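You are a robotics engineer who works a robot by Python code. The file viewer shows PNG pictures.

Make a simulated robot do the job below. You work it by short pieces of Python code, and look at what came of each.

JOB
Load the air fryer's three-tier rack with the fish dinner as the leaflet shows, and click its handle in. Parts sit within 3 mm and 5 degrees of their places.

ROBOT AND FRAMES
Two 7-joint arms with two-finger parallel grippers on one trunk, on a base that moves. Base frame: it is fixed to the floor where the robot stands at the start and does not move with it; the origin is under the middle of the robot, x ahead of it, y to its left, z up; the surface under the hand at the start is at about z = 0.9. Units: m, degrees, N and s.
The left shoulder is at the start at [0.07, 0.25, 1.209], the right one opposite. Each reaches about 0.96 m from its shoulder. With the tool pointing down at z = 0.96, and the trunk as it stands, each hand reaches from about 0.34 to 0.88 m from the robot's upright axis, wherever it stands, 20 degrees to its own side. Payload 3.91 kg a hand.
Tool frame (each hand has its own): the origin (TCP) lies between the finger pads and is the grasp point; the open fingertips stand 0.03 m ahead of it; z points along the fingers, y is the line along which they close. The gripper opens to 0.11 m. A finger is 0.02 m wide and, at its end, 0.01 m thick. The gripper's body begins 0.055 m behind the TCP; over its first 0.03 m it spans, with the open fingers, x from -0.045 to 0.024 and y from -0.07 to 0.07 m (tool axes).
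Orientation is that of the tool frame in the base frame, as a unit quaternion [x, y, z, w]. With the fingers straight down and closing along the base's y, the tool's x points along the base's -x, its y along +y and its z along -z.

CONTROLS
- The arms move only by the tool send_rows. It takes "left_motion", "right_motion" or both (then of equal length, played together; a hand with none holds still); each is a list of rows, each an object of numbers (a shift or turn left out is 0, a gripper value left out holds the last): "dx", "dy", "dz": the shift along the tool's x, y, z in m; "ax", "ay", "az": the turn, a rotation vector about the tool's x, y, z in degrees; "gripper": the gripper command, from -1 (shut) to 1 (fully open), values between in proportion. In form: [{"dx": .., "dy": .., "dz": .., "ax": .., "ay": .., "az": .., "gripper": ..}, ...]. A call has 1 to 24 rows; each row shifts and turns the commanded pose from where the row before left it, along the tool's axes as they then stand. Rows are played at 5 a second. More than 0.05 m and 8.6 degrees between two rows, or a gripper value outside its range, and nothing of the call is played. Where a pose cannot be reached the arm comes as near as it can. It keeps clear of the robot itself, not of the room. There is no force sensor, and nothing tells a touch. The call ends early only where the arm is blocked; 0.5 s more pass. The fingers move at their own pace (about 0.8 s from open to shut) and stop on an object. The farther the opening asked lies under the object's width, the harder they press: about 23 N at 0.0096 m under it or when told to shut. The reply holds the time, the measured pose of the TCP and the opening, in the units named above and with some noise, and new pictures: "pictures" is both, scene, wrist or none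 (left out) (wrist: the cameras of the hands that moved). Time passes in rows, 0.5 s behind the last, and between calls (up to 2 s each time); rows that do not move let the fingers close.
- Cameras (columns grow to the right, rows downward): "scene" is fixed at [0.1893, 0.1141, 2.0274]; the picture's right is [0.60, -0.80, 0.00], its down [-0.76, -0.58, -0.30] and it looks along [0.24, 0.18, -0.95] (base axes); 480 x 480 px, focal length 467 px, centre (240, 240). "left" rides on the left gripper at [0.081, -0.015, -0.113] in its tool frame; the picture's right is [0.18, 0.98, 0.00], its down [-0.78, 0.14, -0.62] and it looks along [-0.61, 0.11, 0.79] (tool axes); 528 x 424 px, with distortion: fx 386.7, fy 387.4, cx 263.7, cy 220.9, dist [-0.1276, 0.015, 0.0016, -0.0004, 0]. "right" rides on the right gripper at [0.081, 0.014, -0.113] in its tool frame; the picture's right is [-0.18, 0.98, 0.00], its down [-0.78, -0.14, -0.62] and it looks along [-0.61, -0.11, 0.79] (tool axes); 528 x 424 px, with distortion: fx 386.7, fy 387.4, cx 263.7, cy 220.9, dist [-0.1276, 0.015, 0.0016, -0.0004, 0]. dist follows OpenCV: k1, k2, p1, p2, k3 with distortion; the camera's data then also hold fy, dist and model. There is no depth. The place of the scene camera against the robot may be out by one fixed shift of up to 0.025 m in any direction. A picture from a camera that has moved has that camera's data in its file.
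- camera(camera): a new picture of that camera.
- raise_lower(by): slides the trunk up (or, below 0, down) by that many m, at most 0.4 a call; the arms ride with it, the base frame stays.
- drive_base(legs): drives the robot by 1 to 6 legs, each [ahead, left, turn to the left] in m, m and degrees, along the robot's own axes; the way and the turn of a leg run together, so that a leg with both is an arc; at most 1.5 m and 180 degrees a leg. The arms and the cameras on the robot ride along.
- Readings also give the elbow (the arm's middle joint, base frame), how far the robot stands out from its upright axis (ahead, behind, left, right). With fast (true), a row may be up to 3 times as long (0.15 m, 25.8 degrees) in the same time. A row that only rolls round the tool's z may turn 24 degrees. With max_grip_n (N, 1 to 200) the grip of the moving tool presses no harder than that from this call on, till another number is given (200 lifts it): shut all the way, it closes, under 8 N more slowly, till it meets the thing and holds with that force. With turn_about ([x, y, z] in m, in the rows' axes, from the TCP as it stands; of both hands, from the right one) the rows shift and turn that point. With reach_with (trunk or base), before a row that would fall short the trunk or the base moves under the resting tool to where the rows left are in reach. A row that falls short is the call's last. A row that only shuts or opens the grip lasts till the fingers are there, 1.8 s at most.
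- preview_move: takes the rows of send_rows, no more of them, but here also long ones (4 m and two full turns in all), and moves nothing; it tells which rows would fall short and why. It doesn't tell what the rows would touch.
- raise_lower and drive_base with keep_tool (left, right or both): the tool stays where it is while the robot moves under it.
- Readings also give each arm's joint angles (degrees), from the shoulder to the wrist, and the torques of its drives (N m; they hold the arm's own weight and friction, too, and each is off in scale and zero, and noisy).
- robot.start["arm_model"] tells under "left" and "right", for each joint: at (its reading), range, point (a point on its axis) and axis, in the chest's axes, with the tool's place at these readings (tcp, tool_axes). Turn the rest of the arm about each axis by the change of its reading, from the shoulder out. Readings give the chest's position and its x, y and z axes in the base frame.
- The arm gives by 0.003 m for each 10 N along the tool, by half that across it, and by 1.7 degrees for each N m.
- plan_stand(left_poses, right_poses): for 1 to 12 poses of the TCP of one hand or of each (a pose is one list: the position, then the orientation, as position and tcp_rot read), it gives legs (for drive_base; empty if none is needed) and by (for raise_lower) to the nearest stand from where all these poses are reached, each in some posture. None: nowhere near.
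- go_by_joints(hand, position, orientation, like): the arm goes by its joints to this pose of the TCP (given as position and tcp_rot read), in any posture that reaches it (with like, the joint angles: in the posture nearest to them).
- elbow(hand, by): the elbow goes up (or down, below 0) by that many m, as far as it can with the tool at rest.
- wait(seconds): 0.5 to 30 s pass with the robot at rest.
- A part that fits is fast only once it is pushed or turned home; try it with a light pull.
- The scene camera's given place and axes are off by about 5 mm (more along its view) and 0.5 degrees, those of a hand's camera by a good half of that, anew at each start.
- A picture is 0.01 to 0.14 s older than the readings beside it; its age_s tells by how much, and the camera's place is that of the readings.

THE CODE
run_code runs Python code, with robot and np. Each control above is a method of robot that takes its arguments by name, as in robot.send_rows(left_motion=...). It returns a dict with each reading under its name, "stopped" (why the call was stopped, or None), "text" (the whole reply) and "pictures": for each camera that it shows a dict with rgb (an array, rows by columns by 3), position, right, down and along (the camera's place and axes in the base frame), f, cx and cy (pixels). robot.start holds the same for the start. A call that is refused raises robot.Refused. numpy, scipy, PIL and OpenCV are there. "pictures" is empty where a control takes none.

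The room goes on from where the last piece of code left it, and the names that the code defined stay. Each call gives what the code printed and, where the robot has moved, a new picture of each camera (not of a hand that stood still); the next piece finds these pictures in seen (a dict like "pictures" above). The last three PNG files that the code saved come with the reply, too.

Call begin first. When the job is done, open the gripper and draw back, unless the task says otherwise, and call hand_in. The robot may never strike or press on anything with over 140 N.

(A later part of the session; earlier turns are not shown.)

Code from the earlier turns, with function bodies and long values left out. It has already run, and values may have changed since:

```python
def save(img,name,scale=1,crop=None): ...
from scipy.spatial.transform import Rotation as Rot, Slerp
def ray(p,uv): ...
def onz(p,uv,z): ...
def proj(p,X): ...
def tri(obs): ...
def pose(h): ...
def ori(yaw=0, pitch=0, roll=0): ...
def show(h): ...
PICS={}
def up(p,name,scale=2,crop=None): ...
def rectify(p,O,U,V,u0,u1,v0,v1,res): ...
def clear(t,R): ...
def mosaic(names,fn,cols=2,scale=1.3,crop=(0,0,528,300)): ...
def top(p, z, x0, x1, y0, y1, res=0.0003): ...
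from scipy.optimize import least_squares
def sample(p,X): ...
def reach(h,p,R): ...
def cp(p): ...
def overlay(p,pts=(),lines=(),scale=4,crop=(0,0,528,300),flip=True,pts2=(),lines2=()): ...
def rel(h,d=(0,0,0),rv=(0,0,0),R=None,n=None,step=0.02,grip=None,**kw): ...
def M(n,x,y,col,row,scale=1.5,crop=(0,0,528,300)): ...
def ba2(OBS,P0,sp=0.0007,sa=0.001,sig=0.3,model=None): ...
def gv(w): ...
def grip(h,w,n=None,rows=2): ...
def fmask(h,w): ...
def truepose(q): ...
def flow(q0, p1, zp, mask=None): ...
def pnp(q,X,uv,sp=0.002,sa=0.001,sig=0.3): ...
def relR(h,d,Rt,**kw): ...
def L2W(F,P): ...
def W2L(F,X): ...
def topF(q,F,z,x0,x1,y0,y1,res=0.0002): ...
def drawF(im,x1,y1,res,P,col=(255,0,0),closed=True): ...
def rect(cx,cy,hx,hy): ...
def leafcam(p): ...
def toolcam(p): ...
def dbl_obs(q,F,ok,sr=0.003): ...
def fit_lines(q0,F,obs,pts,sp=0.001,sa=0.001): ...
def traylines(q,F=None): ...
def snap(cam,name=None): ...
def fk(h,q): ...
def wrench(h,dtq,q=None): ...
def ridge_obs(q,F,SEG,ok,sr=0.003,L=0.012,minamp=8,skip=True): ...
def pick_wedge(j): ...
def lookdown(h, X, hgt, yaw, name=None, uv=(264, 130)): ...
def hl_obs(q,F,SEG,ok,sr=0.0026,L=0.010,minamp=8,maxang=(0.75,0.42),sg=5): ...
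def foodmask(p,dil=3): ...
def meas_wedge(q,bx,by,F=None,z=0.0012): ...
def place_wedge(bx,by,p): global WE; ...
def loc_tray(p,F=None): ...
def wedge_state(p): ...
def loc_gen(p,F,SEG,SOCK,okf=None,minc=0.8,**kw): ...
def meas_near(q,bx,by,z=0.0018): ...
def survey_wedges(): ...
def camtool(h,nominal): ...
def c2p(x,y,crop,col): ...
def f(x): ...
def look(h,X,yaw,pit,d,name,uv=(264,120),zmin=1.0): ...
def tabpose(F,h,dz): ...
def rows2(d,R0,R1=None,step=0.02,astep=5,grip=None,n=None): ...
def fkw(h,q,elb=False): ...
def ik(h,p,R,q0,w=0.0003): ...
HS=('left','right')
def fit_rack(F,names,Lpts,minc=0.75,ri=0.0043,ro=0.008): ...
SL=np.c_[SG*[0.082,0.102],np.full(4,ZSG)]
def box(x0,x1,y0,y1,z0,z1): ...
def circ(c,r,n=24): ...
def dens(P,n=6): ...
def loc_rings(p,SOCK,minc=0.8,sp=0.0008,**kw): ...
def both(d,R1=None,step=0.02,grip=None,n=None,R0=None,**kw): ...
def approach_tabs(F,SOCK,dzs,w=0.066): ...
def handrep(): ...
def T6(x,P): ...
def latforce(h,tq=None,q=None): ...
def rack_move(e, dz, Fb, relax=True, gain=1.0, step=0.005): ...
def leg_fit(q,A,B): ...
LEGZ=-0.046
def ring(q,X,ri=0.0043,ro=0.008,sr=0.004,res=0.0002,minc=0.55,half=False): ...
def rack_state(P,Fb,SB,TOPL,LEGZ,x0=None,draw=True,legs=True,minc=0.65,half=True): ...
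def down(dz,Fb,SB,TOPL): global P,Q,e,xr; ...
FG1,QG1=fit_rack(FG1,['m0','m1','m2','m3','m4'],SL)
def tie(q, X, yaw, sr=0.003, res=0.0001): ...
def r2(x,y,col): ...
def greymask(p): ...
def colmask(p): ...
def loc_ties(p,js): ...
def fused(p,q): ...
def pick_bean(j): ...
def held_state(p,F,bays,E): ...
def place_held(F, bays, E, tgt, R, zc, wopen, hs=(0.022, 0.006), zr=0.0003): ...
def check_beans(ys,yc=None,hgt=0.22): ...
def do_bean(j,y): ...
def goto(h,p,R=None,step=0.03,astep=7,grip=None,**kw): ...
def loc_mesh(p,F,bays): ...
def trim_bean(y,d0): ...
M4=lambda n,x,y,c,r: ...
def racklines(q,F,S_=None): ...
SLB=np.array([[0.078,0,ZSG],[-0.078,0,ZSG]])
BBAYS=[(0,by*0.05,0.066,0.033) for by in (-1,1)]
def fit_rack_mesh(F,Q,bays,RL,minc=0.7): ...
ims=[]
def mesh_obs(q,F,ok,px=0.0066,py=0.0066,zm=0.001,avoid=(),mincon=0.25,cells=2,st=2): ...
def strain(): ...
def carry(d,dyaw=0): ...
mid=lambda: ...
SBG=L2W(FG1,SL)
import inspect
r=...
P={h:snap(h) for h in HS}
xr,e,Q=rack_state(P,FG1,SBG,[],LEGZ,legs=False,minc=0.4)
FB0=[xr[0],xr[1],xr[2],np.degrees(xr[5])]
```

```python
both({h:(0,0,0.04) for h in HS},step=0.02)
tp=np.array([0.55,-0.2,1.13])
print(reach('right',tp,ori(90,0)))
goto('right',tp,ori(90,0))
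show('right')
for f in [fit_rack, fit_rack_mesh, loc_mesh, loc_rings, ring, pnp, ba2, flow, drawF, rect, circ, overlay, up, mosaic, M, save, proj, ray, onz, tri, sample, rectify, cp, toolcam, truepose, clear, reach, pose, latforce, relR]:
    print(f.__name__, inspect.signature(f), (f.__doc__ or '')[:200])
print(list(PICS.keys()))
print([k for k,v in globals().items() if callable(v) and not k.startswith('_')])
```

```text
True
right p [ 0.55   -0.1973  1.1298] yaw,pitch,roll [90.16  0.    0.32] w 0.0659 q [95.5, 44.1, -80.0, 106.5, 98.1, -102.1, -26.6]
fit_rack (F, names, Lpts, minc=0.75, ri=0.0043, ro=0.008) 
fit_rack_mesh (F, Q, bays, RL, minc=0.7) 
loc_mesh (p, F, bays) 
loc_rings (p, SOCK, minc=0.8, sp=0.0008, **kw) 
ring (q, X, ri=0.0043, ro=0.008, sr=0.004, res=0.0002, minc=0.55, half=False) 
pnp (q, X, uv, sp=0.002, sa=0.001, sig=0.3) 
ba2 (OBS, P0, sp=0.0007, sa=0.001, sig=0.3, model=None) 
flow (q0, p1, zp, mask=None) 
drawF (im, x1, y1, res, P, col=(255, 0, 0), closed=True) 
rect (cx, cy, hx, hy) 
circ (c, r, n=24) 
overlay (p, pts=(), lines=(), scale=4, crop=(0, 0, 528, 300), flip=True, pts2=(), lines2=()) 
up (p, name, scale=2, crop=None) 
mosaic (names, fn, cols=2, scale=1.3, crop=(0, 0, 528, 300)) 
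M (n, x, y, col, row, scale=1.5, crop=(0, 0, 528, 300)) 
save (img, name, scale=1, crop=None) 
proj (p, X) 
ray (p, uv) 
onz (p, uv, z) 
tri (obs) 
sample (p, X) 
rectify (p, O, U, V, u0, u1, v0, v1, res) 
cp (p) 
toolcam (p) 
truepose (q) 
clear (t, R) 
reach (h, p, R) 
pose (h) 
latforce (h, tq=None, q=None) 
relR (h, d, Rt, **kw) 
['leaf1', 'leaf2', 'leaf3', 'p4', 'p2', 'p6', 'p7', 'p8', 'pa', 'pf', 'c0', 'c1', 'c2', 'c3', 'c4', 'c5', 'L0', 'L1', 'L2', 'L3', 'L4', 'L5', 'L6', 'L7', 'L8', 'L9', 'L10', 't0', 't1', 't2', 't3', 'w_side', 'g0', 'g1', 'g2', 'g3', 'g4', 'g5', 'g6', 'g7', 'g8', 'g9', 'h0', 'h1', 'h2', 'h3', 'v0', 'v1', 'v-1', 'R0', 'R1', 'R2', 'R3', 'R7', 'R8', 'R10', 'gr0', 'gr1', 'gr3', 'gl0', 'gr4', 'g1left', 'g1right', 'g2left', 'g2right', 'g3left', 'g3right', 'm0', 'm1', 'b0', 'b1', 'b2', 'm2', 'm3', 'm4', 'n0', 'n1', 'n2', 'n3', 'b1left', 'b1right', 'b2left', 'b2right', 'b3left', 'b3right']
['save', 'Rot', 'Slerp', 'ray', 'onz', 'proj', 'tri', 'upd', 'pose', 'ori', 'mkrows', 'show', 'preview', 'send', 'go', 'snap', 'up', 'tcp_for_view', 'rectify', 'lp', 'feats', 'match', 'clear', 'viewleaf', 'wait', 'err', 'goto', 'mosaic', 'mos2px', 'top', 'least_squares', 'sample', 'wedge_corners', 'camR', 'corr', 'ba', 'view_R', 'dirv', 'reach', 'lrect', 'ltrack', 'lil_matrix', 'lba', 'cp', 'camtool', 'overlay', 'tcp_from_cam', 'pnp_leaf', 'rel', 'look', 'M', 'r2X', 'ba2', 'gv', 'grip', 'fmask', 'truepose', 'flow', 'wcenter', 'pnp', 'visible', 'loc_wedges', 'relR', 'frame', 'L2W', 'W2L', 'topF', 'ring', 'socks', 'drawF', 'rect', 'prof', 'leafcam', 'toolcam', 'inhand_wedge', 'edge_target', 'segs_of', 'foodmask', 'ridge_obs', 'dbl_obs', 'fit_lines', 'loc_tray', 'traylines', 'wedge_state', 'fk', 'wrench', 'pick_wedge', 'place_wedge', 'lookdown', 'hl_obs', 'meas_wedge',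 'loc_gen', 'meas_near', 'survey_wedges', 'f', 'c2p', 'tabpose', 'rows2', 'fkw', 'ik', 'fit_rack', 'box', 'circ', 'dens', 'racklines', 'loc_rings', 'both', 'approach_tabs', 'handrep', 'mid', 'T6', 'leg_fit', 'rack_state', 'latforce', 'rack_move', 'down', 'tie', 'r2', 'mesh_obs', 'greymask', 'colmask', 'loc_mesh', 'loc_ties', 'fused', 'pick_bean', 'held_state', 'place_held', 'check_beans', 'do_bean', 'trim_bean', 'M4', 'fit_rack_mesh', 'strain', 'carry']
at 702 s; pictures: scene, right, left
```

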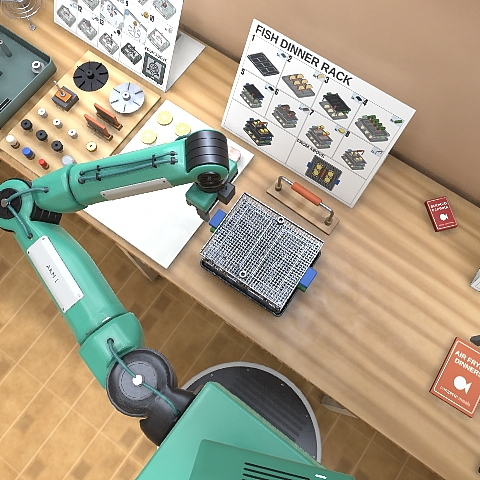

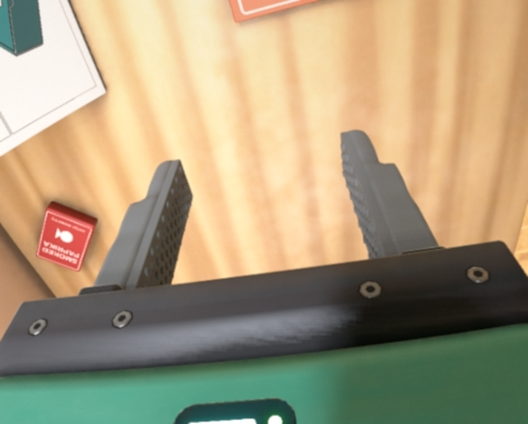

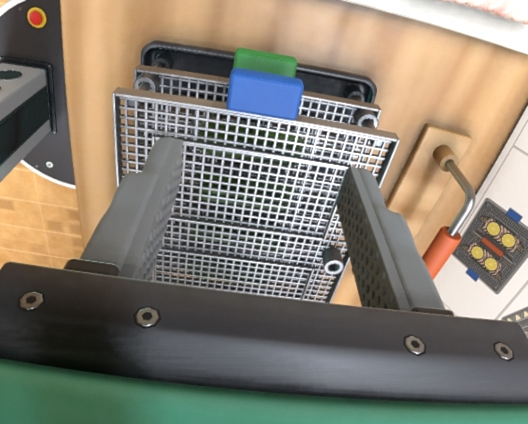

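```python
h='left'
grip(h,0.11,200,rows=2)
tp=np.array([0.48,0.50,1.13]); print(reach(h,tp,ori(0,0)))
goto(h,tp,ori(0,0)); show(h)
XF=np.array([0.578,0.53,0.925])
r=lookdown(h,XF,0.26,0,'f0'); show(h)
print(type(r))
```

```text
True
left p [0.4795 0.4992 1.1305] yaw,pitch,roll [ 0.   -0.23  0.  ] w 0.1096 q [82.1, 80.6, -64.2, 107.6, 94.2, -107.5, 27.4]
left p [0.6071 0.546  1.051 ] yaw,pitch,roll [  0.1 -23.9  -0.1] w 0.1096 q [96.6, 55.9, -97.8, 63.2, 97.5, -113.0, 7.8]
<class 'dict'>
at 709 s; pictures: scene, left
```

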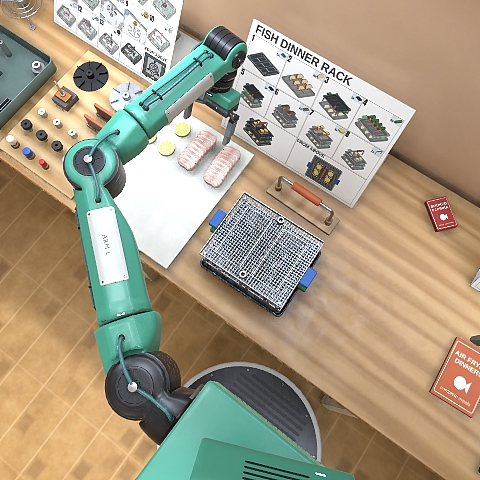

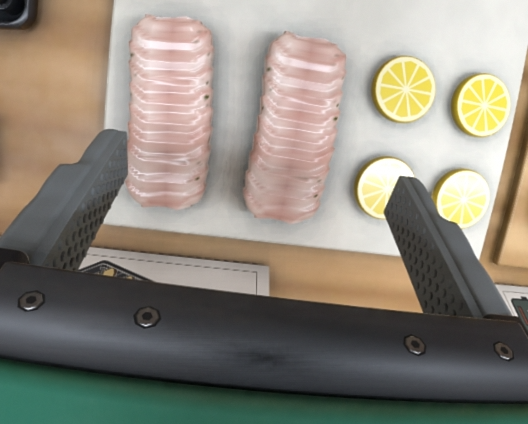

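```python
r=look(h,np.array([0.578,0.53,0.925]),0,0,0.22,'f1'); show(h)
r=look(h,np.array([0.565,0.67,0.92]),0,0,0.2,'f2'); show(h)
from PIL import Image
ims=[top(cp(PICS[n]),0.93,0.48,0.67,0.44,0.75,0.0003) for n in ['f0','f1']]
print(type(ims[0]), np.array(ims[0]).shape)
save(np.vstack([np.array(i) for i in ims]),'ftop.png')
```

```text
left p [0.5707 0.53   1.0152] yaw,pitch,roll [ 0.11 -0.23  0.  ] w 0.1096 q [93.3, 72.3, -93.5, 90.6, 90.9, -89.7, 18.2]
left p [0.5707 0.53   1.0152] yaw,pitch,roll [ 0.11 -0.23  0.  ] w 0.1096 q [93.3, 72.3, -93.5, 90.6, 90.9, -89.7, 18.2]
Traceback (most recent call last):
  File "code108", line 2, in <module>
    r=look(h,np.array([0.565,0.67,0.92]),0,0,0.2,'f2'); show(h)
  File "code64", line 5, in look
    assert t[2]>zmin and (clear(t,R)[0]>0.04 or t[1]<0.03),(t,clear(t,R))
           ^^^^^^^^^^^^^^^^^^^^^^^^^^^^^^^^^^^^^^^^^^^^^^^
AssertionError: (array([0.5678, 0.6706, 0.9899]), (np.float64(0.09757445280497339), np.float64(0.9599465053662147)))
at 711 s; pictures: scene, left
```

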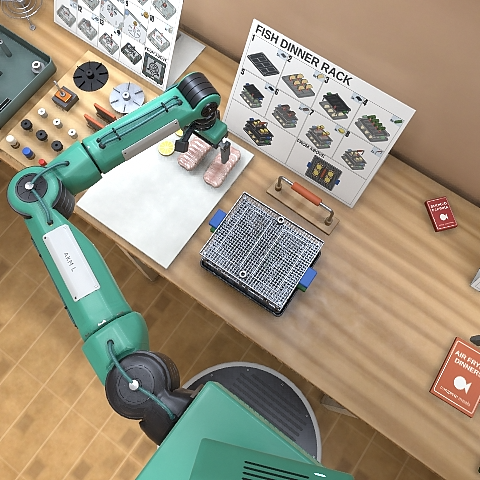

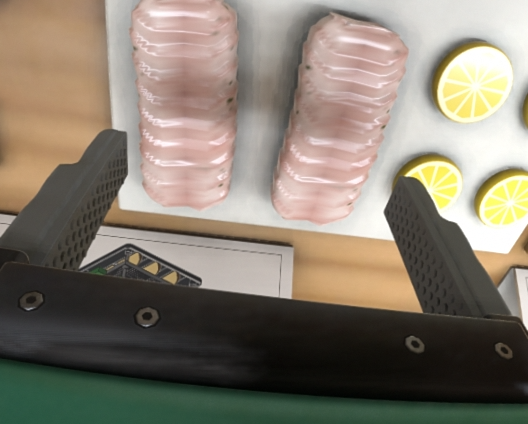

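```python
r=lookdown(h,np.array([0.578,0.492,0.925]),0.22,0,'f2'); show(h)
r=lookdown(h,np.array([0.575,0.570,0.925]),0.22,0,'f3'); show(h)
r=lookdown(h,np.array([0.565,0.672,0.92]),0.22,0,'f4'); show(h)
ims=[top(cp(PICS[n]),0.93,0.50,0.66,0.45,0.75,0.0003) for n in ['f2','f3','f4']]
print(type(ims[0]), np.array(ims[0]).shape)
save(np.vstack([np.array(i) for i in ims]),'ftop.png')
```

```text
left p [0.6061 0.5062 1.0155] yaw,pitch,roll [ -0.1  -24.01   0.1 ] w 0.1096 q [92.7, 55.2, -97.1, 68.2, 98.4, -109.2, 13.5]
left p [0.6071 0.5843 1.0143] yaw,pitch,roll [  0.   -24.01   0.  ] w 0.1096 q [91.9, 56.0, -96.8, 57.3, 94.1, -110.1, 1.1]
left p [0.5951 0.6871 1.0109] yaw,pitch,roll [  0.   -24.01   0.  ] w 0.1096 q [91.4, 54.8, -98.4, 39.1, 89.3, -108.9, -16.9]
<class 'numpy.ndarray'> (534, 1000, 3)
at 718 s; pictures: scene, left, ftop.png
```

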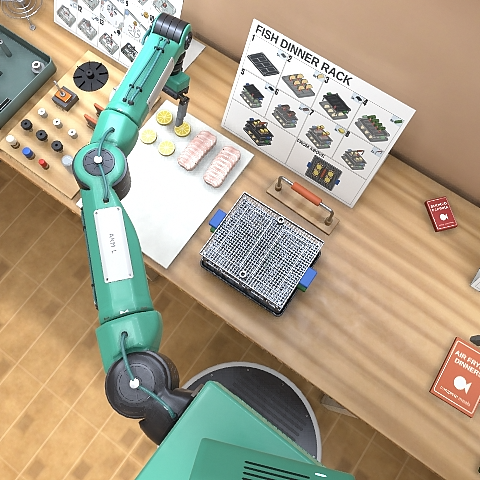

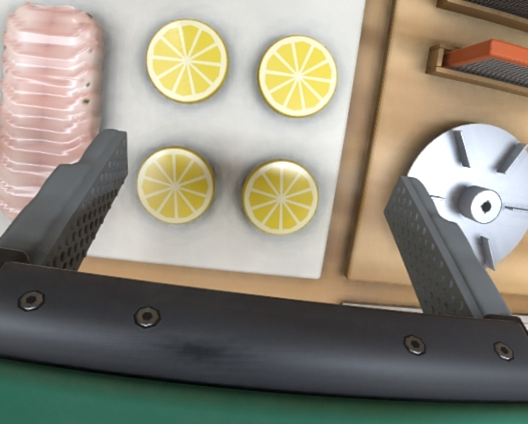

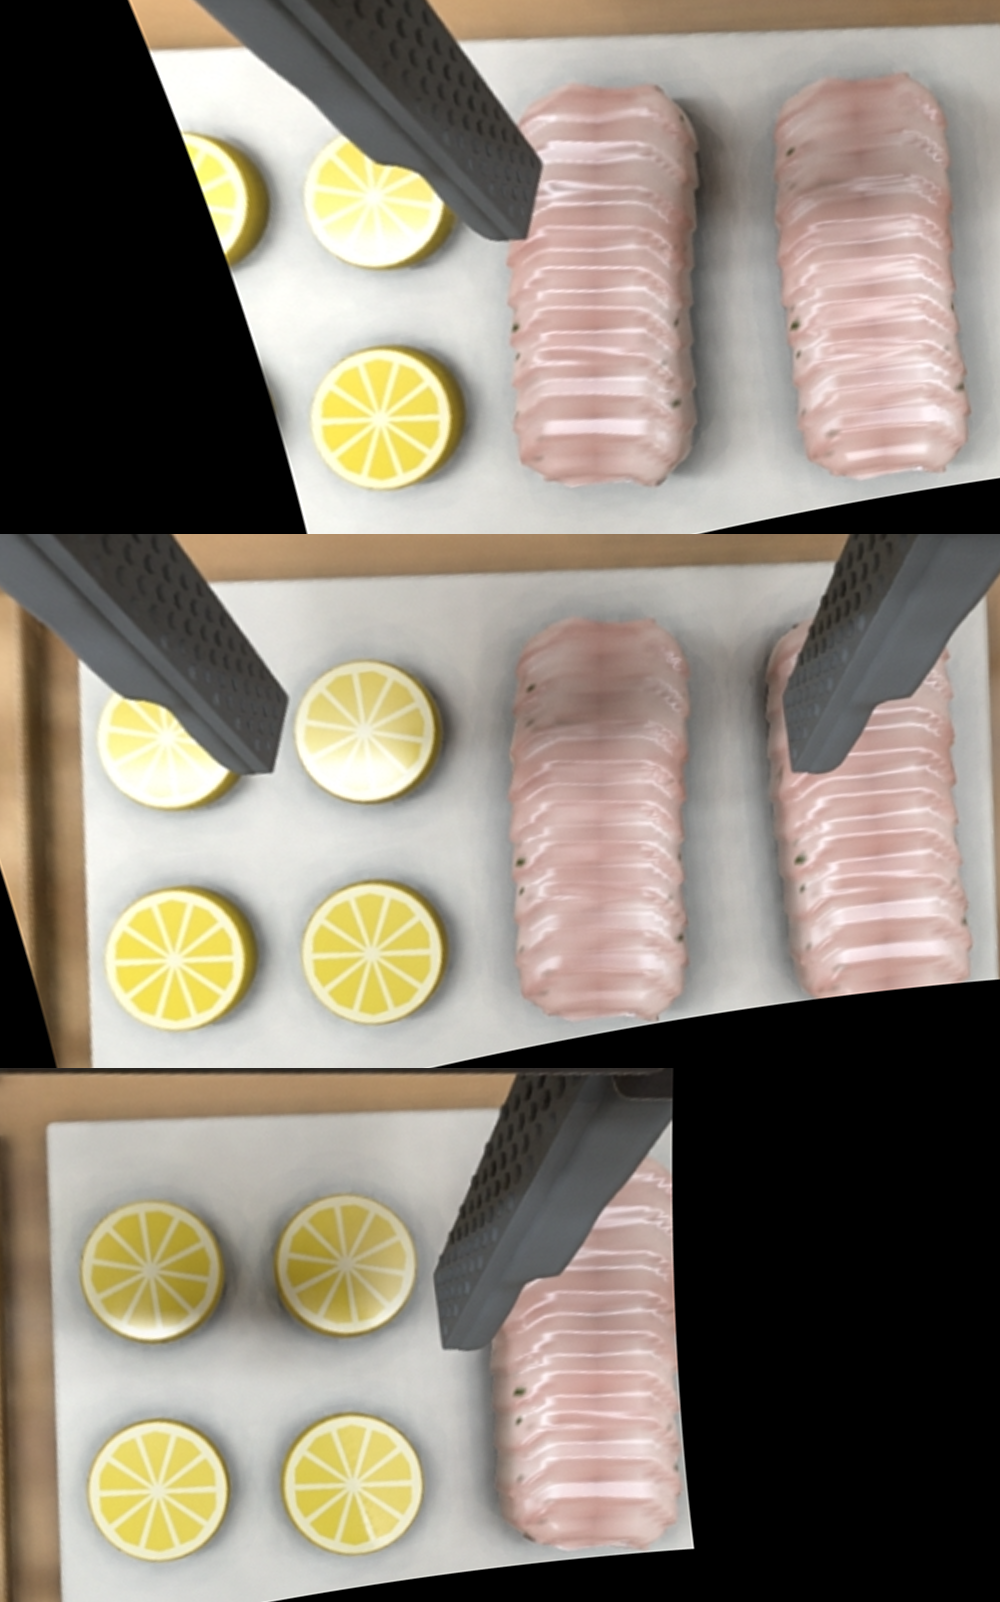

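```python
rel(h,(-0.05,0,0.05))
r=look(h,np.array([0.50,0.60,0.925]),0,10,0.24,'f5'); show(h)
r=look(h,np.array([0.565,0.60,0.925]),-85,5,0.24,'f6'); show(h)
r=look(h,np.array([0.575,0.53,0.925]),-85,12,0.24,'f7'); show(h)
mosaic(['f5','f6','f7','f1'],'m.png',cols=2,scale=1.5)
```

```text
left p [0.468  0.5971 1.0286] yaw,pitch,roll [-0.01  9.76  0.12] w 0.1096 q [92.3, 93.3, -90.8, 104.9, 88.1, -81.9, 11.7]
left p [0.468  0.5971 1.0286] yaw,pitch,roll [-0.01  9.76  0.12] w 0.1096 q [92.3, 93.3, -90.8, 104.9, 88.1, -81.9, 11.7]
left p [0.5648 0.6222 1.0286] yaw,pitch,roll [-85.12   5.02  -0.21] w 0.1096 q [90.2, 75.7, -89.1, 78.0, 94.8, -90.3, -82.7]
left p [0.5648 0.6222 1.0286] yaw,pitch,roll [-85.12   5.02  -0.21] w 0.1096 q [90.2, 75.7, -89.1, 78.0, 94.8, -90.3, -82.7]
left p [0.5701 0.5658 1.0277] yaw,pitch,roll [-85.12  11.94   0.06] w 0.1096 q [87.8, 74.9, -86.8, 82.4, 100.9, -88.1, -77.8]
left p [0.5701 0.5658 1.0277] yaw,pitch,roll [-85.12  11.94   0.06] w 0.1096 q [87.8, 74.9, -86.8, 82.4, 100.9, -88.1, -77.8]
at 727 s; pictures: scene, left, m.png
```

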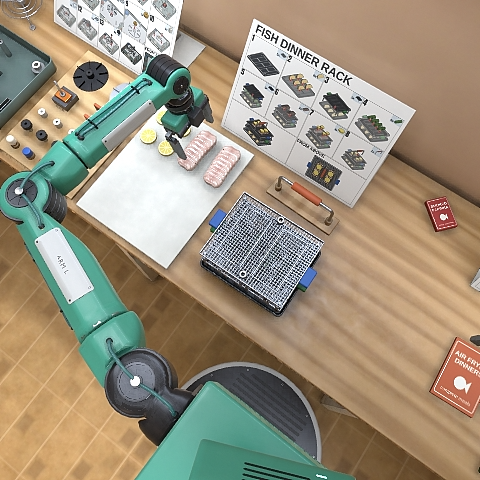

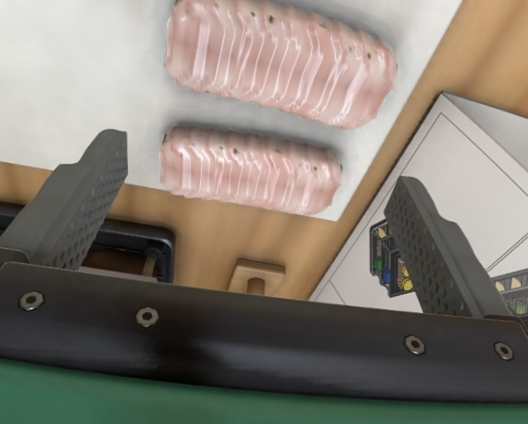

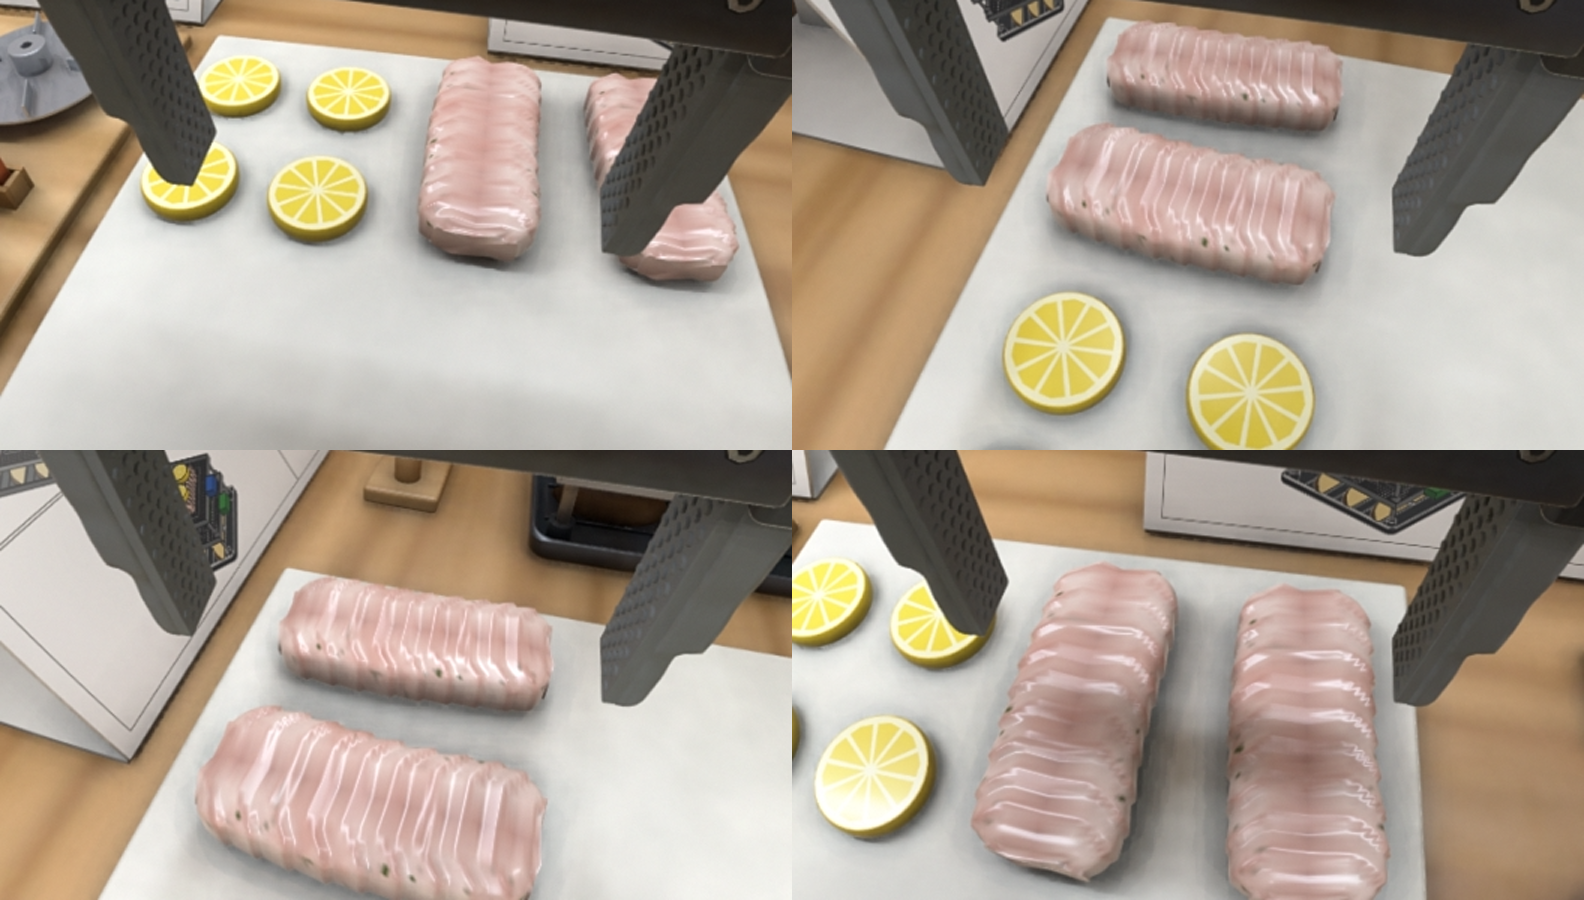

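```python
import cv2
from scipy.ndimage import map_coordinates, gaussian_filter
from scipy.optimize import minimize
def projN(p,X):
    return np.asarray(proj(p,X)).reshape(-1,2)
print(projN(cp(PICS['f4']),np.array([[0.6,0.64,0.92],[0.53,0.7,0.92]])), cp(PICS['f4']).keys())
_g=np.arange(-0.0200,0.02001,0.0004); _U,_V=np.meshgrid(_g,_g); _m=np.hypot(_U,_V)<0.0198; LU,LV=_U[_m],_V[_m]
def ltemp(phi,u=LU,v=LV,s=0.00045):
    r=np.hypot(u,v); th=np.arctan2(v,u)-phi
    d=(th+np.pi/10)%(np.pi/5)-np.pi/10
    ds=np.abs(r*np.sin(d))
    from scipy.special import erf
    sp=0.5*(erf((0.0007-ds)/s/1.414)+erf((0.0007+ds)/s/1.414))
    rr=r*np.cos(np.pi/10-np.abs(d))
    rg=0.5*(1+erf((rr-0.0180)/s/1.414))
    ce=0.5*(1+erf((0.002-r)/s/1.414))
    return 1-(1-sp)*(1-rg)*(1-ce)
def lemon_fit(q,X,phi=None,sr=0.004,Rm=None,scale=False):
    rgb=q['rgb'].astype(float)
    W=rgb[...,2]/(0.5*(rgb[...,0]+rgb[...,1])+1)
    ok=((rgb[...,0]>110)&(rgb[...,0]>rgb[...,2]-6)).astype(np.uint8); ok=cv2.erode(ok,np.ones((5,5),np.uint8)).astype(float)
    Wl=cv2.GaussianBlur(W*ok,(0,0),6)/(cv2.GaussianBlur(ok,(0,0),6)+1e-6)
    Rm=np.eye(3) if Rm is None else Rm
    def sc(x,full=False):
        k=1+(x[3] if len(x)>3 else 0)
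        Pw=np.asarray(X)+np.c_[x[0]+k*LU,x[1]+k*LV,0*LU]@Rm.T
        uv=projN(q,Pw)
        w=map_coordinates(ok,[uv[:,1],uv[:,0]],order=0,cval=0)>0.5
        if w.mean()<0.3: return (0,0) if full else 0
        a=map_coordinates(W,[uv[w,1],uv[w,0]],order=1); t=ltemp(x[2])[w]
        A=np.c_[np.ones(w.sum()),LU[w],LV[w],LU[w]**2,LV[w]**2,LU[w]*LV[w]]
        a=a-A@np.linalg.lstsq(A,a,rcond=None)[0]; t=t-A@np.linalg.lstsq(A,t,rcond=None)[0]
        c=(a@t)/np.sqrt((a@a)*(t@t)+1e-12)
        return (c,w.mean()) if full else c
    best=(-1,None)
    phis=np.radians(np.arange(0,36,6)) if phi is None else [np.radians(phi)]
    for dx in np.arange(-sr,sr+1e-9,0.001):
        for dy in np.arange(-sr,sr+1e-9,0.001):
            for ph in phis:
                c=sc([dx,dy,ph])
                if c>best[0]: best=(c,[dx,dy,ph])
    x0=np.array(best[1]+([0] if scale else [])); S=np.array([0.001,0.001,0.05,0.03])[:len(x0)]
    r=minimize(lambda z:-sc(x0+z*S),np.zeros(len(x0)),method='Nelder-Mead',options=dict(xatol=0.01,fatol=1e-5,initial_simplex=np.vstack([np.zeros(len(x0)),np.eye(len(x0))*0.6])))
    x=x0+r.x*S; c,fr=sc(x,True)
    Xo=np.asarray(X)+Rm@np.array([x[0],x[1],0])
    return dict(X=Xo,phi=np.degrees(x[2])%36,c=c,fr=fr,uv=projN(q,Xo[None])[0],k=1+(x[3] if scale else 0))
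LEM0=[[0.601,0.7045,0.921],[0.603,0.6455,0.921],[0.533,0.7035,0.921],[0.534,0.643,0.921]]
import time; t0=time.time()
LO={}
for n in ['f4','f0','f1','f2','f3','f5','f6']:
    q=cp(PICS[n])
    for i,X in enumerate(LEM0):
        uv=projN(q,np.array([X]))[0]
        if not(10<uv[0]<518 and 10<uv[1]<270): continue
        r=lemon_fit(q,X,phi=None if n=='f4' else LO[('f4',i)]['phi'],sr=0.003 if n=='f4' else 0.005)
        LO[(n,i)]=r
        print(n,i,np.round(r['X'],4),round(r['phi'],1),round(r['c'],2),round(r['fr'],2))
print(time.time()-t0)
```

```text
[[166.5505 179.6811]
 [291.1108  71.3565]] dict_keys(['position', 'right', 'down', 'along', 'f', 'cx', 'cy', 'fy', 'dist', 'model', 'age_s', 'rgb', 'hand', 'tcp', 'width', 'q', 'tq'])
f4 0 [0.601  0.7063 0.921 ] 9.0 0.9 1.0
f4 1 [0.6029 0.645  0.921 ] 9.1 0.88 1.0
f4 2 [0.5318 0.7041 0.921 ] 20.0 0.94 1.0
f4 3 [0.5338 0.6428 0.921 ] 20.1 0.92 1.0
f0 0 [0.6011 0.7053 0.921 ] 9.1 0.74 0.97
f0 1 [0.6031 0.6437 0.921 ] 9.3 0.66 0.62
f0 2 [0.5317 0.7031 0.921 ] 20.1 0.91 1.0
f0 3 [0.5337 0.6415 0.921 ] 20.1 0.92 1.0
f1 0 [0.5998 0.7055 0.921 ] 9.1 0.9 0.86
f1 1 [0.6017 0.6442 0.921 ] 9.4 0.91 0.52
f1 3 [0.5325 0.6419 0.921 ] 20.1 0.8 1.0
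f2 1 [0.6022 0.6441 0.921 ] 9.1 0.79 0.81
f2 3 [0.5325 0.642  0.921 ] 20.0 0.92 1.0
f3 0 [0.5999 0.7056 0.921 ] 9.1 0.7 0.62
f3 1 [0.602  0.6437 0.921 ] 9.2 0.74 1.0
f3 2 [0.5303 0.7032 0.921 ] 20.1 0.92 1.0
f3 3 [0.5324 0.6415 0.921 ] 20.1 0.93 1.0
f5 0 [0.6015 0.7064 0.921 ] 9.2 0.85 1.0
f5 1 [0.6036 0.6449 0.921 ] 9.1 0.86 1.0
f5 2 [0.5319 0.7042 0.921 ] 20.1 0.88 0.49
f5 3 [0.534  0.6427 0.921 ] 20.1 0.9 1.0
f6 1 [0.6038 0.6456 0.921 ] 9.1 0.93 1.0
f6 3 [0.5341 0.6433 0.921 ] 20.1 0.93 0.99
16.989573001861572
at 727 s; pictures: none, as the robot has not moved
```

```python
def shiftq(q,d):
    q=dict(q); q['position']=np.array(q['position'])+d; return q
names=['f4','f0','f1','f2','f3','f5','f6']
Q0={n:cp(PICS[n]) for n in names+['f7']}
def res(x):
    L=np.c_[x[:8].reshape(4,2),np.full(4,x[8])]; D=x[9:].reshape(-1,3); out=[]
    for (n,i),r in LO.items():
        out.append((projN(shiftq(Q0[n],D[names.index(n)]),L[i][None])[0]-r['uv'])/0.25)
    out.append(D.ravel()/0.0007)
    return np.concatenate(out)
x0=np.r_[np.array(LEM0)[:,:2].ravel(),0.921,np.zeros(3*len(names))]
s=least_squares(res,x0,x_scale=0.001); x=s.x
LEM=np.c_[x[:8].reshape(4,2),np.full(4,x[8])]; print(np.round(LEM,4), np.round(x[9:].reshape(-1,3)*1000,1), np.sqrt(np.mean(s.fun**2)))
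QF={n:shiftq(Q0[n],x[9:].reshape(-1,3)[k]) for k,n in enumerate(names)}; QF['f7']=Q0['f7']
LPHI=[9.1,9.1,20.1,20.1]
def pink(rgb):
    a=rgb.astype(float); r,g,b=a[...,0],a[...,1],a[...,2]
    return (r-g)/(r+10), (g-b)/(r+10)
ims=[]
for n in ['f2','f3','f5','f6','f7','f0']:
    a,b=pink(QF[n]['rgb'])
    m=(a>0.05)&(b<0.09)
    im=QF[n]['rgb'].copy(); im[m]=(im[m]*0.5+np.array([0,0,127])).astype(np.uint8); ims.append(im[:300][::-1,::-1])
save(np.vstack([np.hstack(ims[:3]),np.hstack(ims[3:])]),'m.png')
```

```text
[[0.6009 0.7063 0.9204]
 [0.6029 0.6446 0.9204]
 [0.5313 0.7041 0.9204]
 [0.5333 0.6424 0.9204]] [[-0.3 -0.2  0.8]
 [-0.3  0.5  0.1]
 [ 0.6 -0.2  0.5]
 [ 0.8  0.2 -0.2]
 [ 0.9  0.8 -0.5]
 [-0.8 -0.3 -0.4]
 [-0.9 -0.8 -0.3]] 0.5034930303884787
at 727 s; pictures: m.png
```

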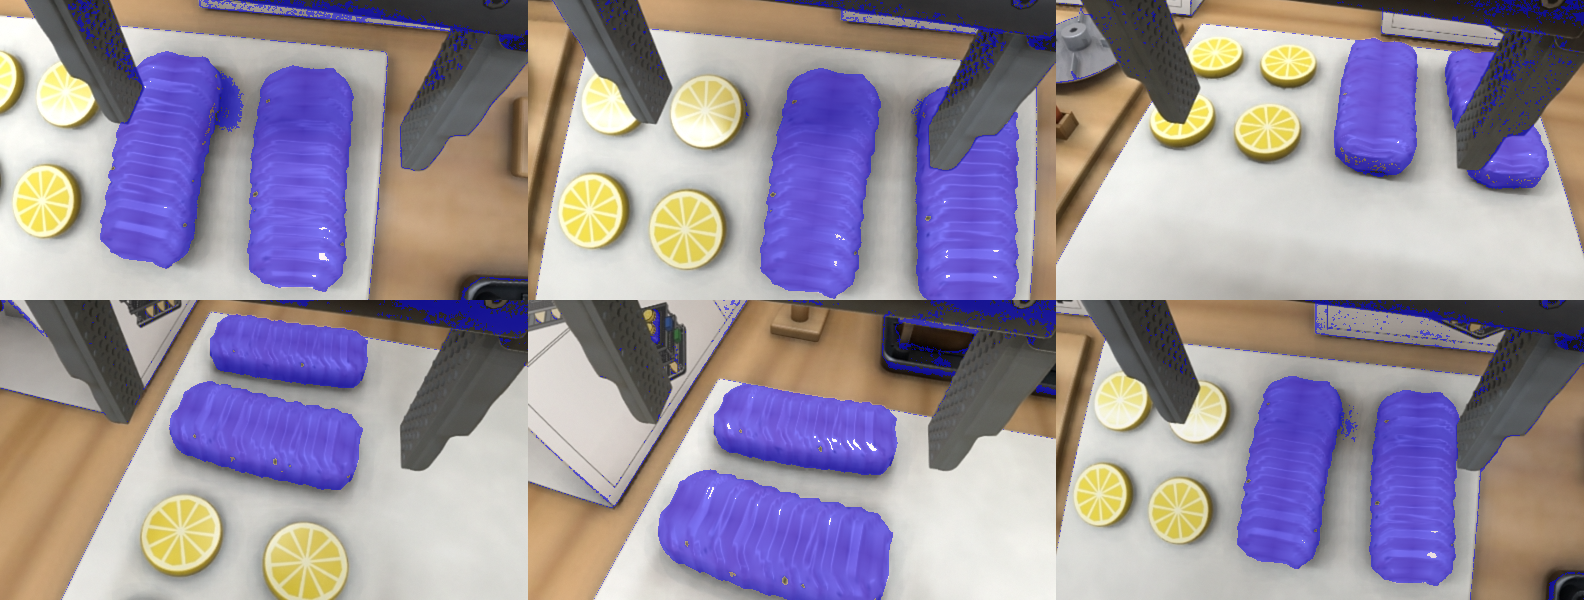

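```python
def rayN(q,uv):
    uv=np.asarray(uv,float).reshape(-1,2)
    K=np.array([[q['f'],0,q['cx']],[0,q.get('fy',q['f']),q['cy']],[0,0,1]])
    n=cv2.undistortPointsIter(uv.reshape(-1,1,2),K,np.array(q['dist'],float),None,None,(cv2.TERM_CRITERIA_COUNT|cv2.TERM_CRITERIA_EPS,30,1e-9)).reshape(-1,2)
    d=n[:,:1]*np.array(q['right'])+n[:,1:]*np.array(q['down'])+np.array(q['along'])
    return d/np.linalg.norm(d,axis=1,keepdims=True)
q=QF['f3']; Xt=np.array([[0.55,0.68,0.92]]); d=rayN(q,projN(q,Xt))[0]; print('ray check',np.cross(d,Xt[0]-q['position']))
def fil_contour(q,X,thr=0.075,darkok=False):
    rgb=cv2.GaussianBlur(q['rgb'],(0,0),0.6)
    a,b=pink(rgb); r=rgb[...,0]
    m=((a>thr)&(b<0.09)&(r>95)).astype(np.uint8)
    m=cv2.morphologyEx(m,cv2.MORPH_OPEN,np.ones((3,3),np.uint8))
    m=cv2.morphologyEx(m,cv2.MORPH_CLOSE,np.ones((5,5),np.uint8))
    cs,_=cv2.findContours(m,cv2.RETR_EXTERNAL,cv2.CHAIN_APPROX_NONE)
    uv=projN(q,np.array([X]))[0]
    c=max(cs,key=lambda c:cv2.pointPolygonTest(c,(float(uv[0]),float(uv[1])),True)+ (0 if len(c)>150 else -1e3))
    c=c[:,0,:].astype(float)
    cs_=np.c_[gaussian_filter(c[:,0],3,mode='wrap'),gaussian_filter(c[:,1],3,mode='wrap')]
    t=np.roll(cs_,-1,0)-np.roll(cs_,1,0); nn=np.c_[t[:,1],-t[:,0]]; nn/=np.linalg.norm(nn,axis=1,keepdims=True)+1e-9
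    if np.mean(np.sum(nn*(cs_-cs_.mean(0)),1))<0: nn=-nn
    o=c+5*nn
    out=map_coordinates(q['rgb'][...,0].astype(float),[o[:,1],o[:,0]],order=1,cval=0)
    keep=(c[:,0]>3)&(c[:,0]<524)&(c[:,1]>3)&((out>125)|darkok)
    return (c+0.5*nn)[keep]
def fil_sdf(Pl,S):
    a,b,c,e1,e2=S
    r=((np.abs(Pl[...,0]/a)**e1+np.abs(Pl[...,1]/b)**e1)**(e2/e1)+np.abs(Pl[...,2]/c)**e2)**(1/e2)
    return r
def fil_dist(q,dirs,C,R,S):
    o=(np.array(q['position'])-C)@R; d=dirs@R
    t0=-(d@o); ts=t0[:,None]+np.linspace(-0.07,0.07,71)[None]
    Pl=o+ts[...,None]*d[:,None,:]; f=fil_sdf(Pl,S); k=f.argmin(1); tb=ts[np.arange(len(k)),k]
    ts=tb[:,None]+np.linspace(-0.002,0.002,21)[None]
    Pl=o+ts[...,None]*d[:,None,:]; f=fil_sdf(Pl,S); k=f.argmin(1); Pb=Pl[np.arange(len(k)),k]; fb=f.min(1)
    g=np.stack([(fil_sdf(Pb+1e-5*np.eye(3)[i],S)-fb)/1e-5 for i in range(3)],1)
    return (fb-1)/np.linalg.norm(g,axis=1)
def Rz(deg): return Rot.from_euler('z',deg,degrees=True).as_matrix()
FIL0=[[0.576,0.489,0.925],[0.574,0.570,0.925]]
FO=[]
for n in QF:
    for i in range(2):
        uv=projN(QF[n],np.array([FIL0[i]]))[0]
        if not(20<uv[0]<508 and 10<uv[1]<270): continue
        if n=='f5' and i==0: continue
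        c=fil_contour(QF[n],FIL0[i])[::3]
        FO.append((n,i,c,rayN(QF[n],c)))
def res(x):
    out=[]
    for n,i,c,d in FO:
        q=shiftq(QF[n],x[12:15]) if n=='f7' else QF[n]
        out.append(fil_dist(q,d,np.r_[x[3*i:3*i+2],x[6]],Rz(x[3*i+2]),x[7:12])/0.0006)
    out.append(x[12:15]/0.0007)
    return np.concatenate(out)
x0=np.r_[0.576,0.489,3,0.574,0.570,0,0.924,0.06,0.026,0.012,5,3,0,0,0]
s=least_squares(res,x0,x_scale=[.001,.001,1,.001,.001,1,.001,.001,.001,.001,.5,.5,.001,.001,.001],loss='cauchy',diff_step=None); x=s.x
print(np.round(x,4), np.median(np.abs(s.fun))*0.6,[(n,i,len(c)) for n,i,c,d in FO])
FILP=[x[0:3].copy(),x[3:6].copy()]; FZ=x[6]; FS=x[7:12].copy()
```

```text
ray check [0. 0. 0.]
[ 0.5781  0.4893  4.9212  0.5756  0.5708  0.0418  0.9242  0.0604  0.0267  0.0107  5.5996  3.4499 -0.0004 -0.      0.    ] 0.6038461050037565 [('f4', 1, 43), ('f0', 0, 127), ('f0', 1, 105), ('f1', 0, 133), ('f1', 1, 107), ('f2', 0, 189), ('f2', 1, 105), ('f3', 0, 86), ('f3', 1, 169), ('f5', 1, 89), ('f6', 0, 79), ('f6', 1, 111), ('f7', 0, 103), ('f7', 1, 156)]
at 727 s; pictures: none, as the robot has not moved
```

```python
def fil_outline(S,n=80):
    t=np.linspace(0,2*np.pi,n); e=2/S[3]
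    return np.c_[S[0]*np.sign(np.cos(t))*np.abs(np.cos(t))**e,S[1]*np.sign(np.sin(t))*np.abs(np.sin(t))**e]
ims=[]
for n,i in [('f2',0),('f0',0),('f3',1),('f0',1)]:
    F=[FILP[i][0],FILP[i][1],FZ,FILP[i][2]]
    im=np.ascontiguousarray(topF(QF[n],F,0,-0.07,0.07,-0.036,0.036,0.0002))
    drawF(im,0.07,0.036,0.0002,fil_outline(FS))
    drawF(im,0.07,0.036,0.0002,np.array([[-0.07,0],[0.07,0]]),col=(0,0,255),closed=False)
    drawF(im,0.07,0.036,0.0002,np.array([[0,-0.03],[0,0.03]]),col=(0,0,255),closed=False)
    ims.append(im)
save(np.hstack(ims),'m.png')
```

```text
at 727 s; pictures: m.png
```

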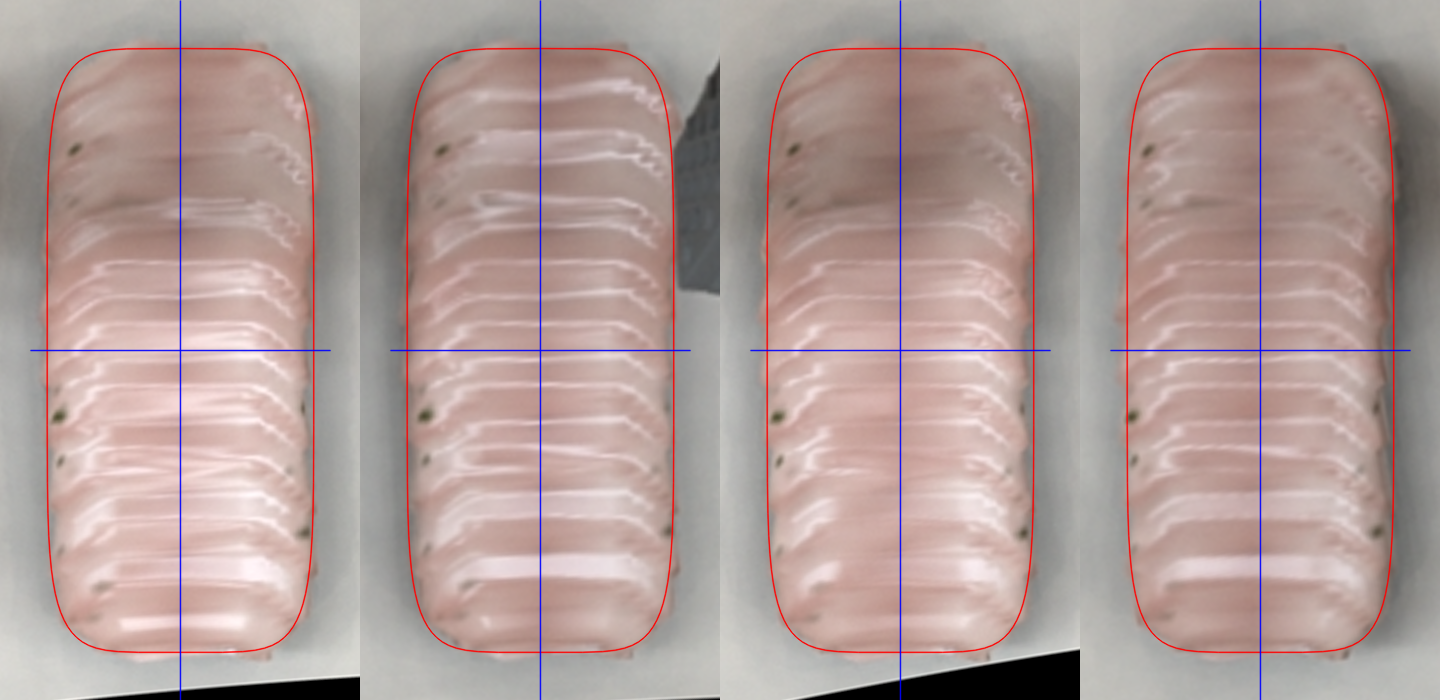

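```python
tp=pose(h)[0]; goto(h,[tp[0]-0.05,tp[1],1.12],ori(-85,0))
goto(h,[0.45,0.36,1.14],ori(0,0)); 
FB=np.array(FB0,float)
r=lookdown(h,L2W(FB,[0,0.0,0]),0.27,3,'u0')
r=lookdown(h,L2W(FB,[0.03,0.03,0]),0.22,3,'u1')
r=lookdown(h,L2W(FB,[-0.04,-0.03,0]),0.22,3,'u2')
r=look(h,L2W(FB,[-0.01,0.0,0]),3,0,0.24,'u3')
r=look(h,L2W(FB,[0.0,0.0,0]),-80,-5,0.26,'u4')
FB,Q=fit_rack(FB,['u0','u1','u2','u3','u4'],SLB,minc=0.6)
FB,Q=fit_rack_mesh(FB,Q,BBAYS,SLB,minc=0.6)
im=np.ascontiguousarray(topF(Q['u0'],FB,0.003,-0.1,0.1,-0.15,0.15,0.00025))
for b in BBAYS: drawF(im,0.1,0.15,0.00025,rect(*b))
save(im,'m.png')
```

```text
left p [0.417  0.2576 1.1094] yaw,pitch,roll [ 3.32  0.68 -0.25] w 0.1096 q [103.4, 62.7, -88.0, 131.7, 103.3, -95.7, 73.0]
left p [0.4359 0.2671 1.1285] yaw,pitch,roll [-80.26  -5.3   -0.12] w 0.1096 q [102.8, 59.2, -84.7, 126.7, 103.9, -104.2, -11.4]
u0 0 [-0.1  1.5  0. ] 0.88
u1 0 [0.5 1.8 0. ] 0.81
u2 1 [-1.   1.6  0. ] 0.92
u3 0 [-0.8  0.5  0. ] 0.89
u4 0 [-1.2  1.1  0. ] 0.9
u4 1 [-0.2  1.7  0. ] 0.9
rms px 0.045 dv {'u0': [-0.3, -0.3, -0.0], 'u1': [-0.4, -0.8, -0.1], 'u2': [-0.1, 0.8, 0.3], 'u3': [0.5, -0.0, 0.0], 'u4': [0.4, -0.1, -0.5]}
[0.4402 0.2611 1.0007 2.7731] [0.0005 0.0004 0.0008 0.0011]
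u0 75 [0.13 0.17 0.  ] [0.21 0.2  0.  ]
  ring [78.  0. 17.]
u1 44 [0.14 0.09 0.  ] [0.13 0.12 0.  ]
  ring [78.  0. 17.]
u2 70 [0.04 0.04 0.  ] [0.21 0.13 0.  ]
  ring [-78.   0.  17.]
u3 80 [0.08 0.04 0.  ] [0.12 0.1  0.  ]
  ring [78. -0. 17.]
u4 77 [-0.06 -0.02  0.  ] [0.15 0.21 0.  ]
  ring [77.9  0.  17. ]
  ring [-78.   0.  17.]
rms px 0.238 dv {'u0': [-0.3, -0.2, -0.3], 'u1': [-0.4, -0.8, -0.0], 'u2': [-0.1, 1.0, 0.2], 'u3': [0.5, -0.3, 0.2], 'u4': [0.4, -0.1, -0.5]}
[0.4403 0.2612 1.0006 2.767 ] [0.0004 0.0004 0.0004 0.0003]
at 743 s; pictures: scene, left, m.png
```

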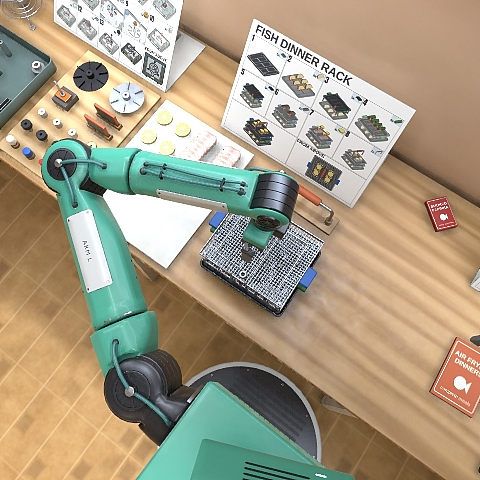

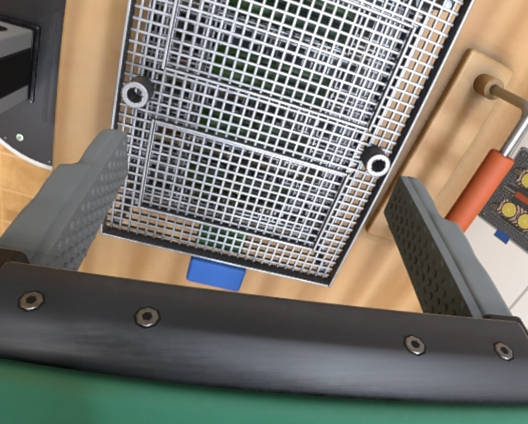

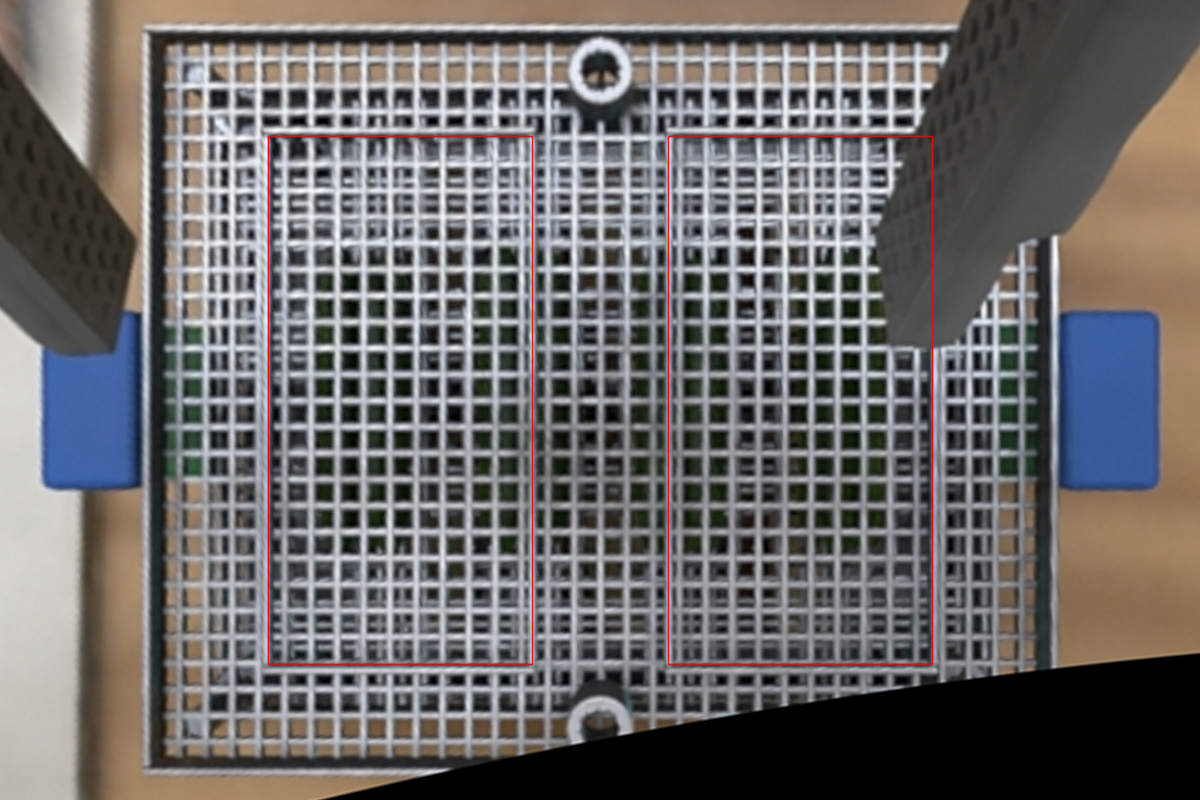

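```python
def speck(q,X,w=5):
    u=projN(q,np.array([X]))[0]
    if not(8<u[0]<519 and 8<u[1]<300): return None
    ui=np.round(u).astype(int)
    if not (fmask(q['hand'],q['width'])[ui[1]-2:ui[1]+3,ui[0]-2:ui[0]+3]>0).all(): return None
    im=q['rgb'][...,0].astype(np.float32)
    bh=cv2.morphologyEx(cv2.GaussianBlur(im,(0,0),0.6),cv2.MORPH_BLACKHAT,cv2.getStructuringElement(cv2.MORPH_ELLIPSE,(11,11)))
    p=bh[ui[1]-w:ui[1]+w+1,ui[0]-w:ui[0]+w+1]
    j,i=np.unravel_index(p.argmax(),p.shape)
    if p.max()<28 or j in(0,2*w) or i in (0,2*w): return None
    j+=ui[1]-w; i+=ui[0]-w
    p=np.clip(bh[j-4:j+5,i-4:i+5]-0.5*bh[j,i],0,None); yy,xx=np.mgrid[-4:5,-4:5]
    if p.shape!=(9,9): return None
    return np.array([i+(p*xx).sum()/p.sum(),j+(p*yy).sum()/p.sum()]),bh[j,i]
SP0=np.array([[0.039,0.0205,0.007],[-0.013,0.0235,0.006],[-0.0218,0.0232,0.006],[-0.0358,-0.024,0.004],[-0.012,-0.0243,0.004]])
FF=[[FILP[i][0],FILP[i][1],FZ,FILP[i][2]] for i in range(2)]
SP=SP0.copy()
for k in range(len(SP0)):
    O=[]
    for n in QF:
        for i in range(2):
            X=L2W(FF[i],SP0[k]); cam=W2L(FF[i],QF[n]['position'])
            if (cam[1]-SP0[k][1])*np.sign(SP0[k][1])<-0.06: continue
            r=speck(QF[n],X,w=5)
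            if r is not None: O.append((n,i,r[0]))
    s=least_squares(lambda x:np.concatenate([projN(QF[n],L2W(FF[i],x)[None])[0]-uv for n,i,uv in O]),SP0[k],x_scale=0.001,loss='cauchy')
    SP[k]=s.x; print(k,(s.x*1000).round(1),[(n,i,np.round(np.linalg.norm(r),1)) for (n,i,_),r in zip(O,s.fun.reshape(-1,2))])
```

```text
0 [38.6 20.4  9.1] [('f0', 0, np.float64(0.2)), ('f0', 1, np.float64(0.2)), ('f1', 0, np.float64(0.2)), ('f2', 0, np.float64(0.2)), ('f3', 1, np.float64(0.1)), ('f5', 0, np.float64(0.1)), ('f5', 1, np.float64(0.2)), ('f6', 0, np.float64(0.2)), ('f6', 1, np.float64(0.1)), ('f7', 0, np.float64(0.3)), ('f7', 1, np.float64(0.6))]
1 [-12.7  23.6   8.3] [('f4', 1, np.float64(0.8)), ('f0', 0, np.float64(0.2)), ('f1', 0, np.float64(0.2)), ('f2', 0, np.float64(0.3)), ('f3', 0, np.float64(0.3)), ('f3', 1, np.float64(0.1)), ('f5', 1, np.float64(0.1)), ('f6', 0, np.float64(0.2)), ('f6', 1, np.float64(0.4)), ('f7', 0, np.float64(0.5)), ('f7', 1, np.float64(0.7))]
2 [-21.4  23.4   7.4] [('f4', 1, np.float64(0.8)), ('f0', 0, np.float64(0.2)), ('f1', 0, np.float64(0.0)), ('f2', 0, np.float64(0.3)), ('f3', 0, np.float64(0.2)), ('f3', 1, np.float64(0.1)), ('f5', 1, np.float64(0.4)), ('f6', 0, np.float64(2.8)), ('f6', 1, np.float64(0.6)), ('f7', 0, np.float64(0.2)), ('f7', 1, np.float64(0.8))]
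3 [-35.3 -23.7   7.6] [('f0', 1, np.float64(0.1)), ('f1', 0, np.float64(0.3)), ('f1', 1, np.float64(0.2)), ('f2', 0, np.float64(0.1)), ('f2', 1, np.float64(0.3)), ('f3', 1, np.float64(0.1))]
4 [-11.1 -23.8   6.3] [('f0', 1, np.float64(4.4)), ('f1', 1, np.float64(0.4)), ('f2', 0, np.float64(0.2))]
at 743 s; pictures: none, as the robot has not moved
```

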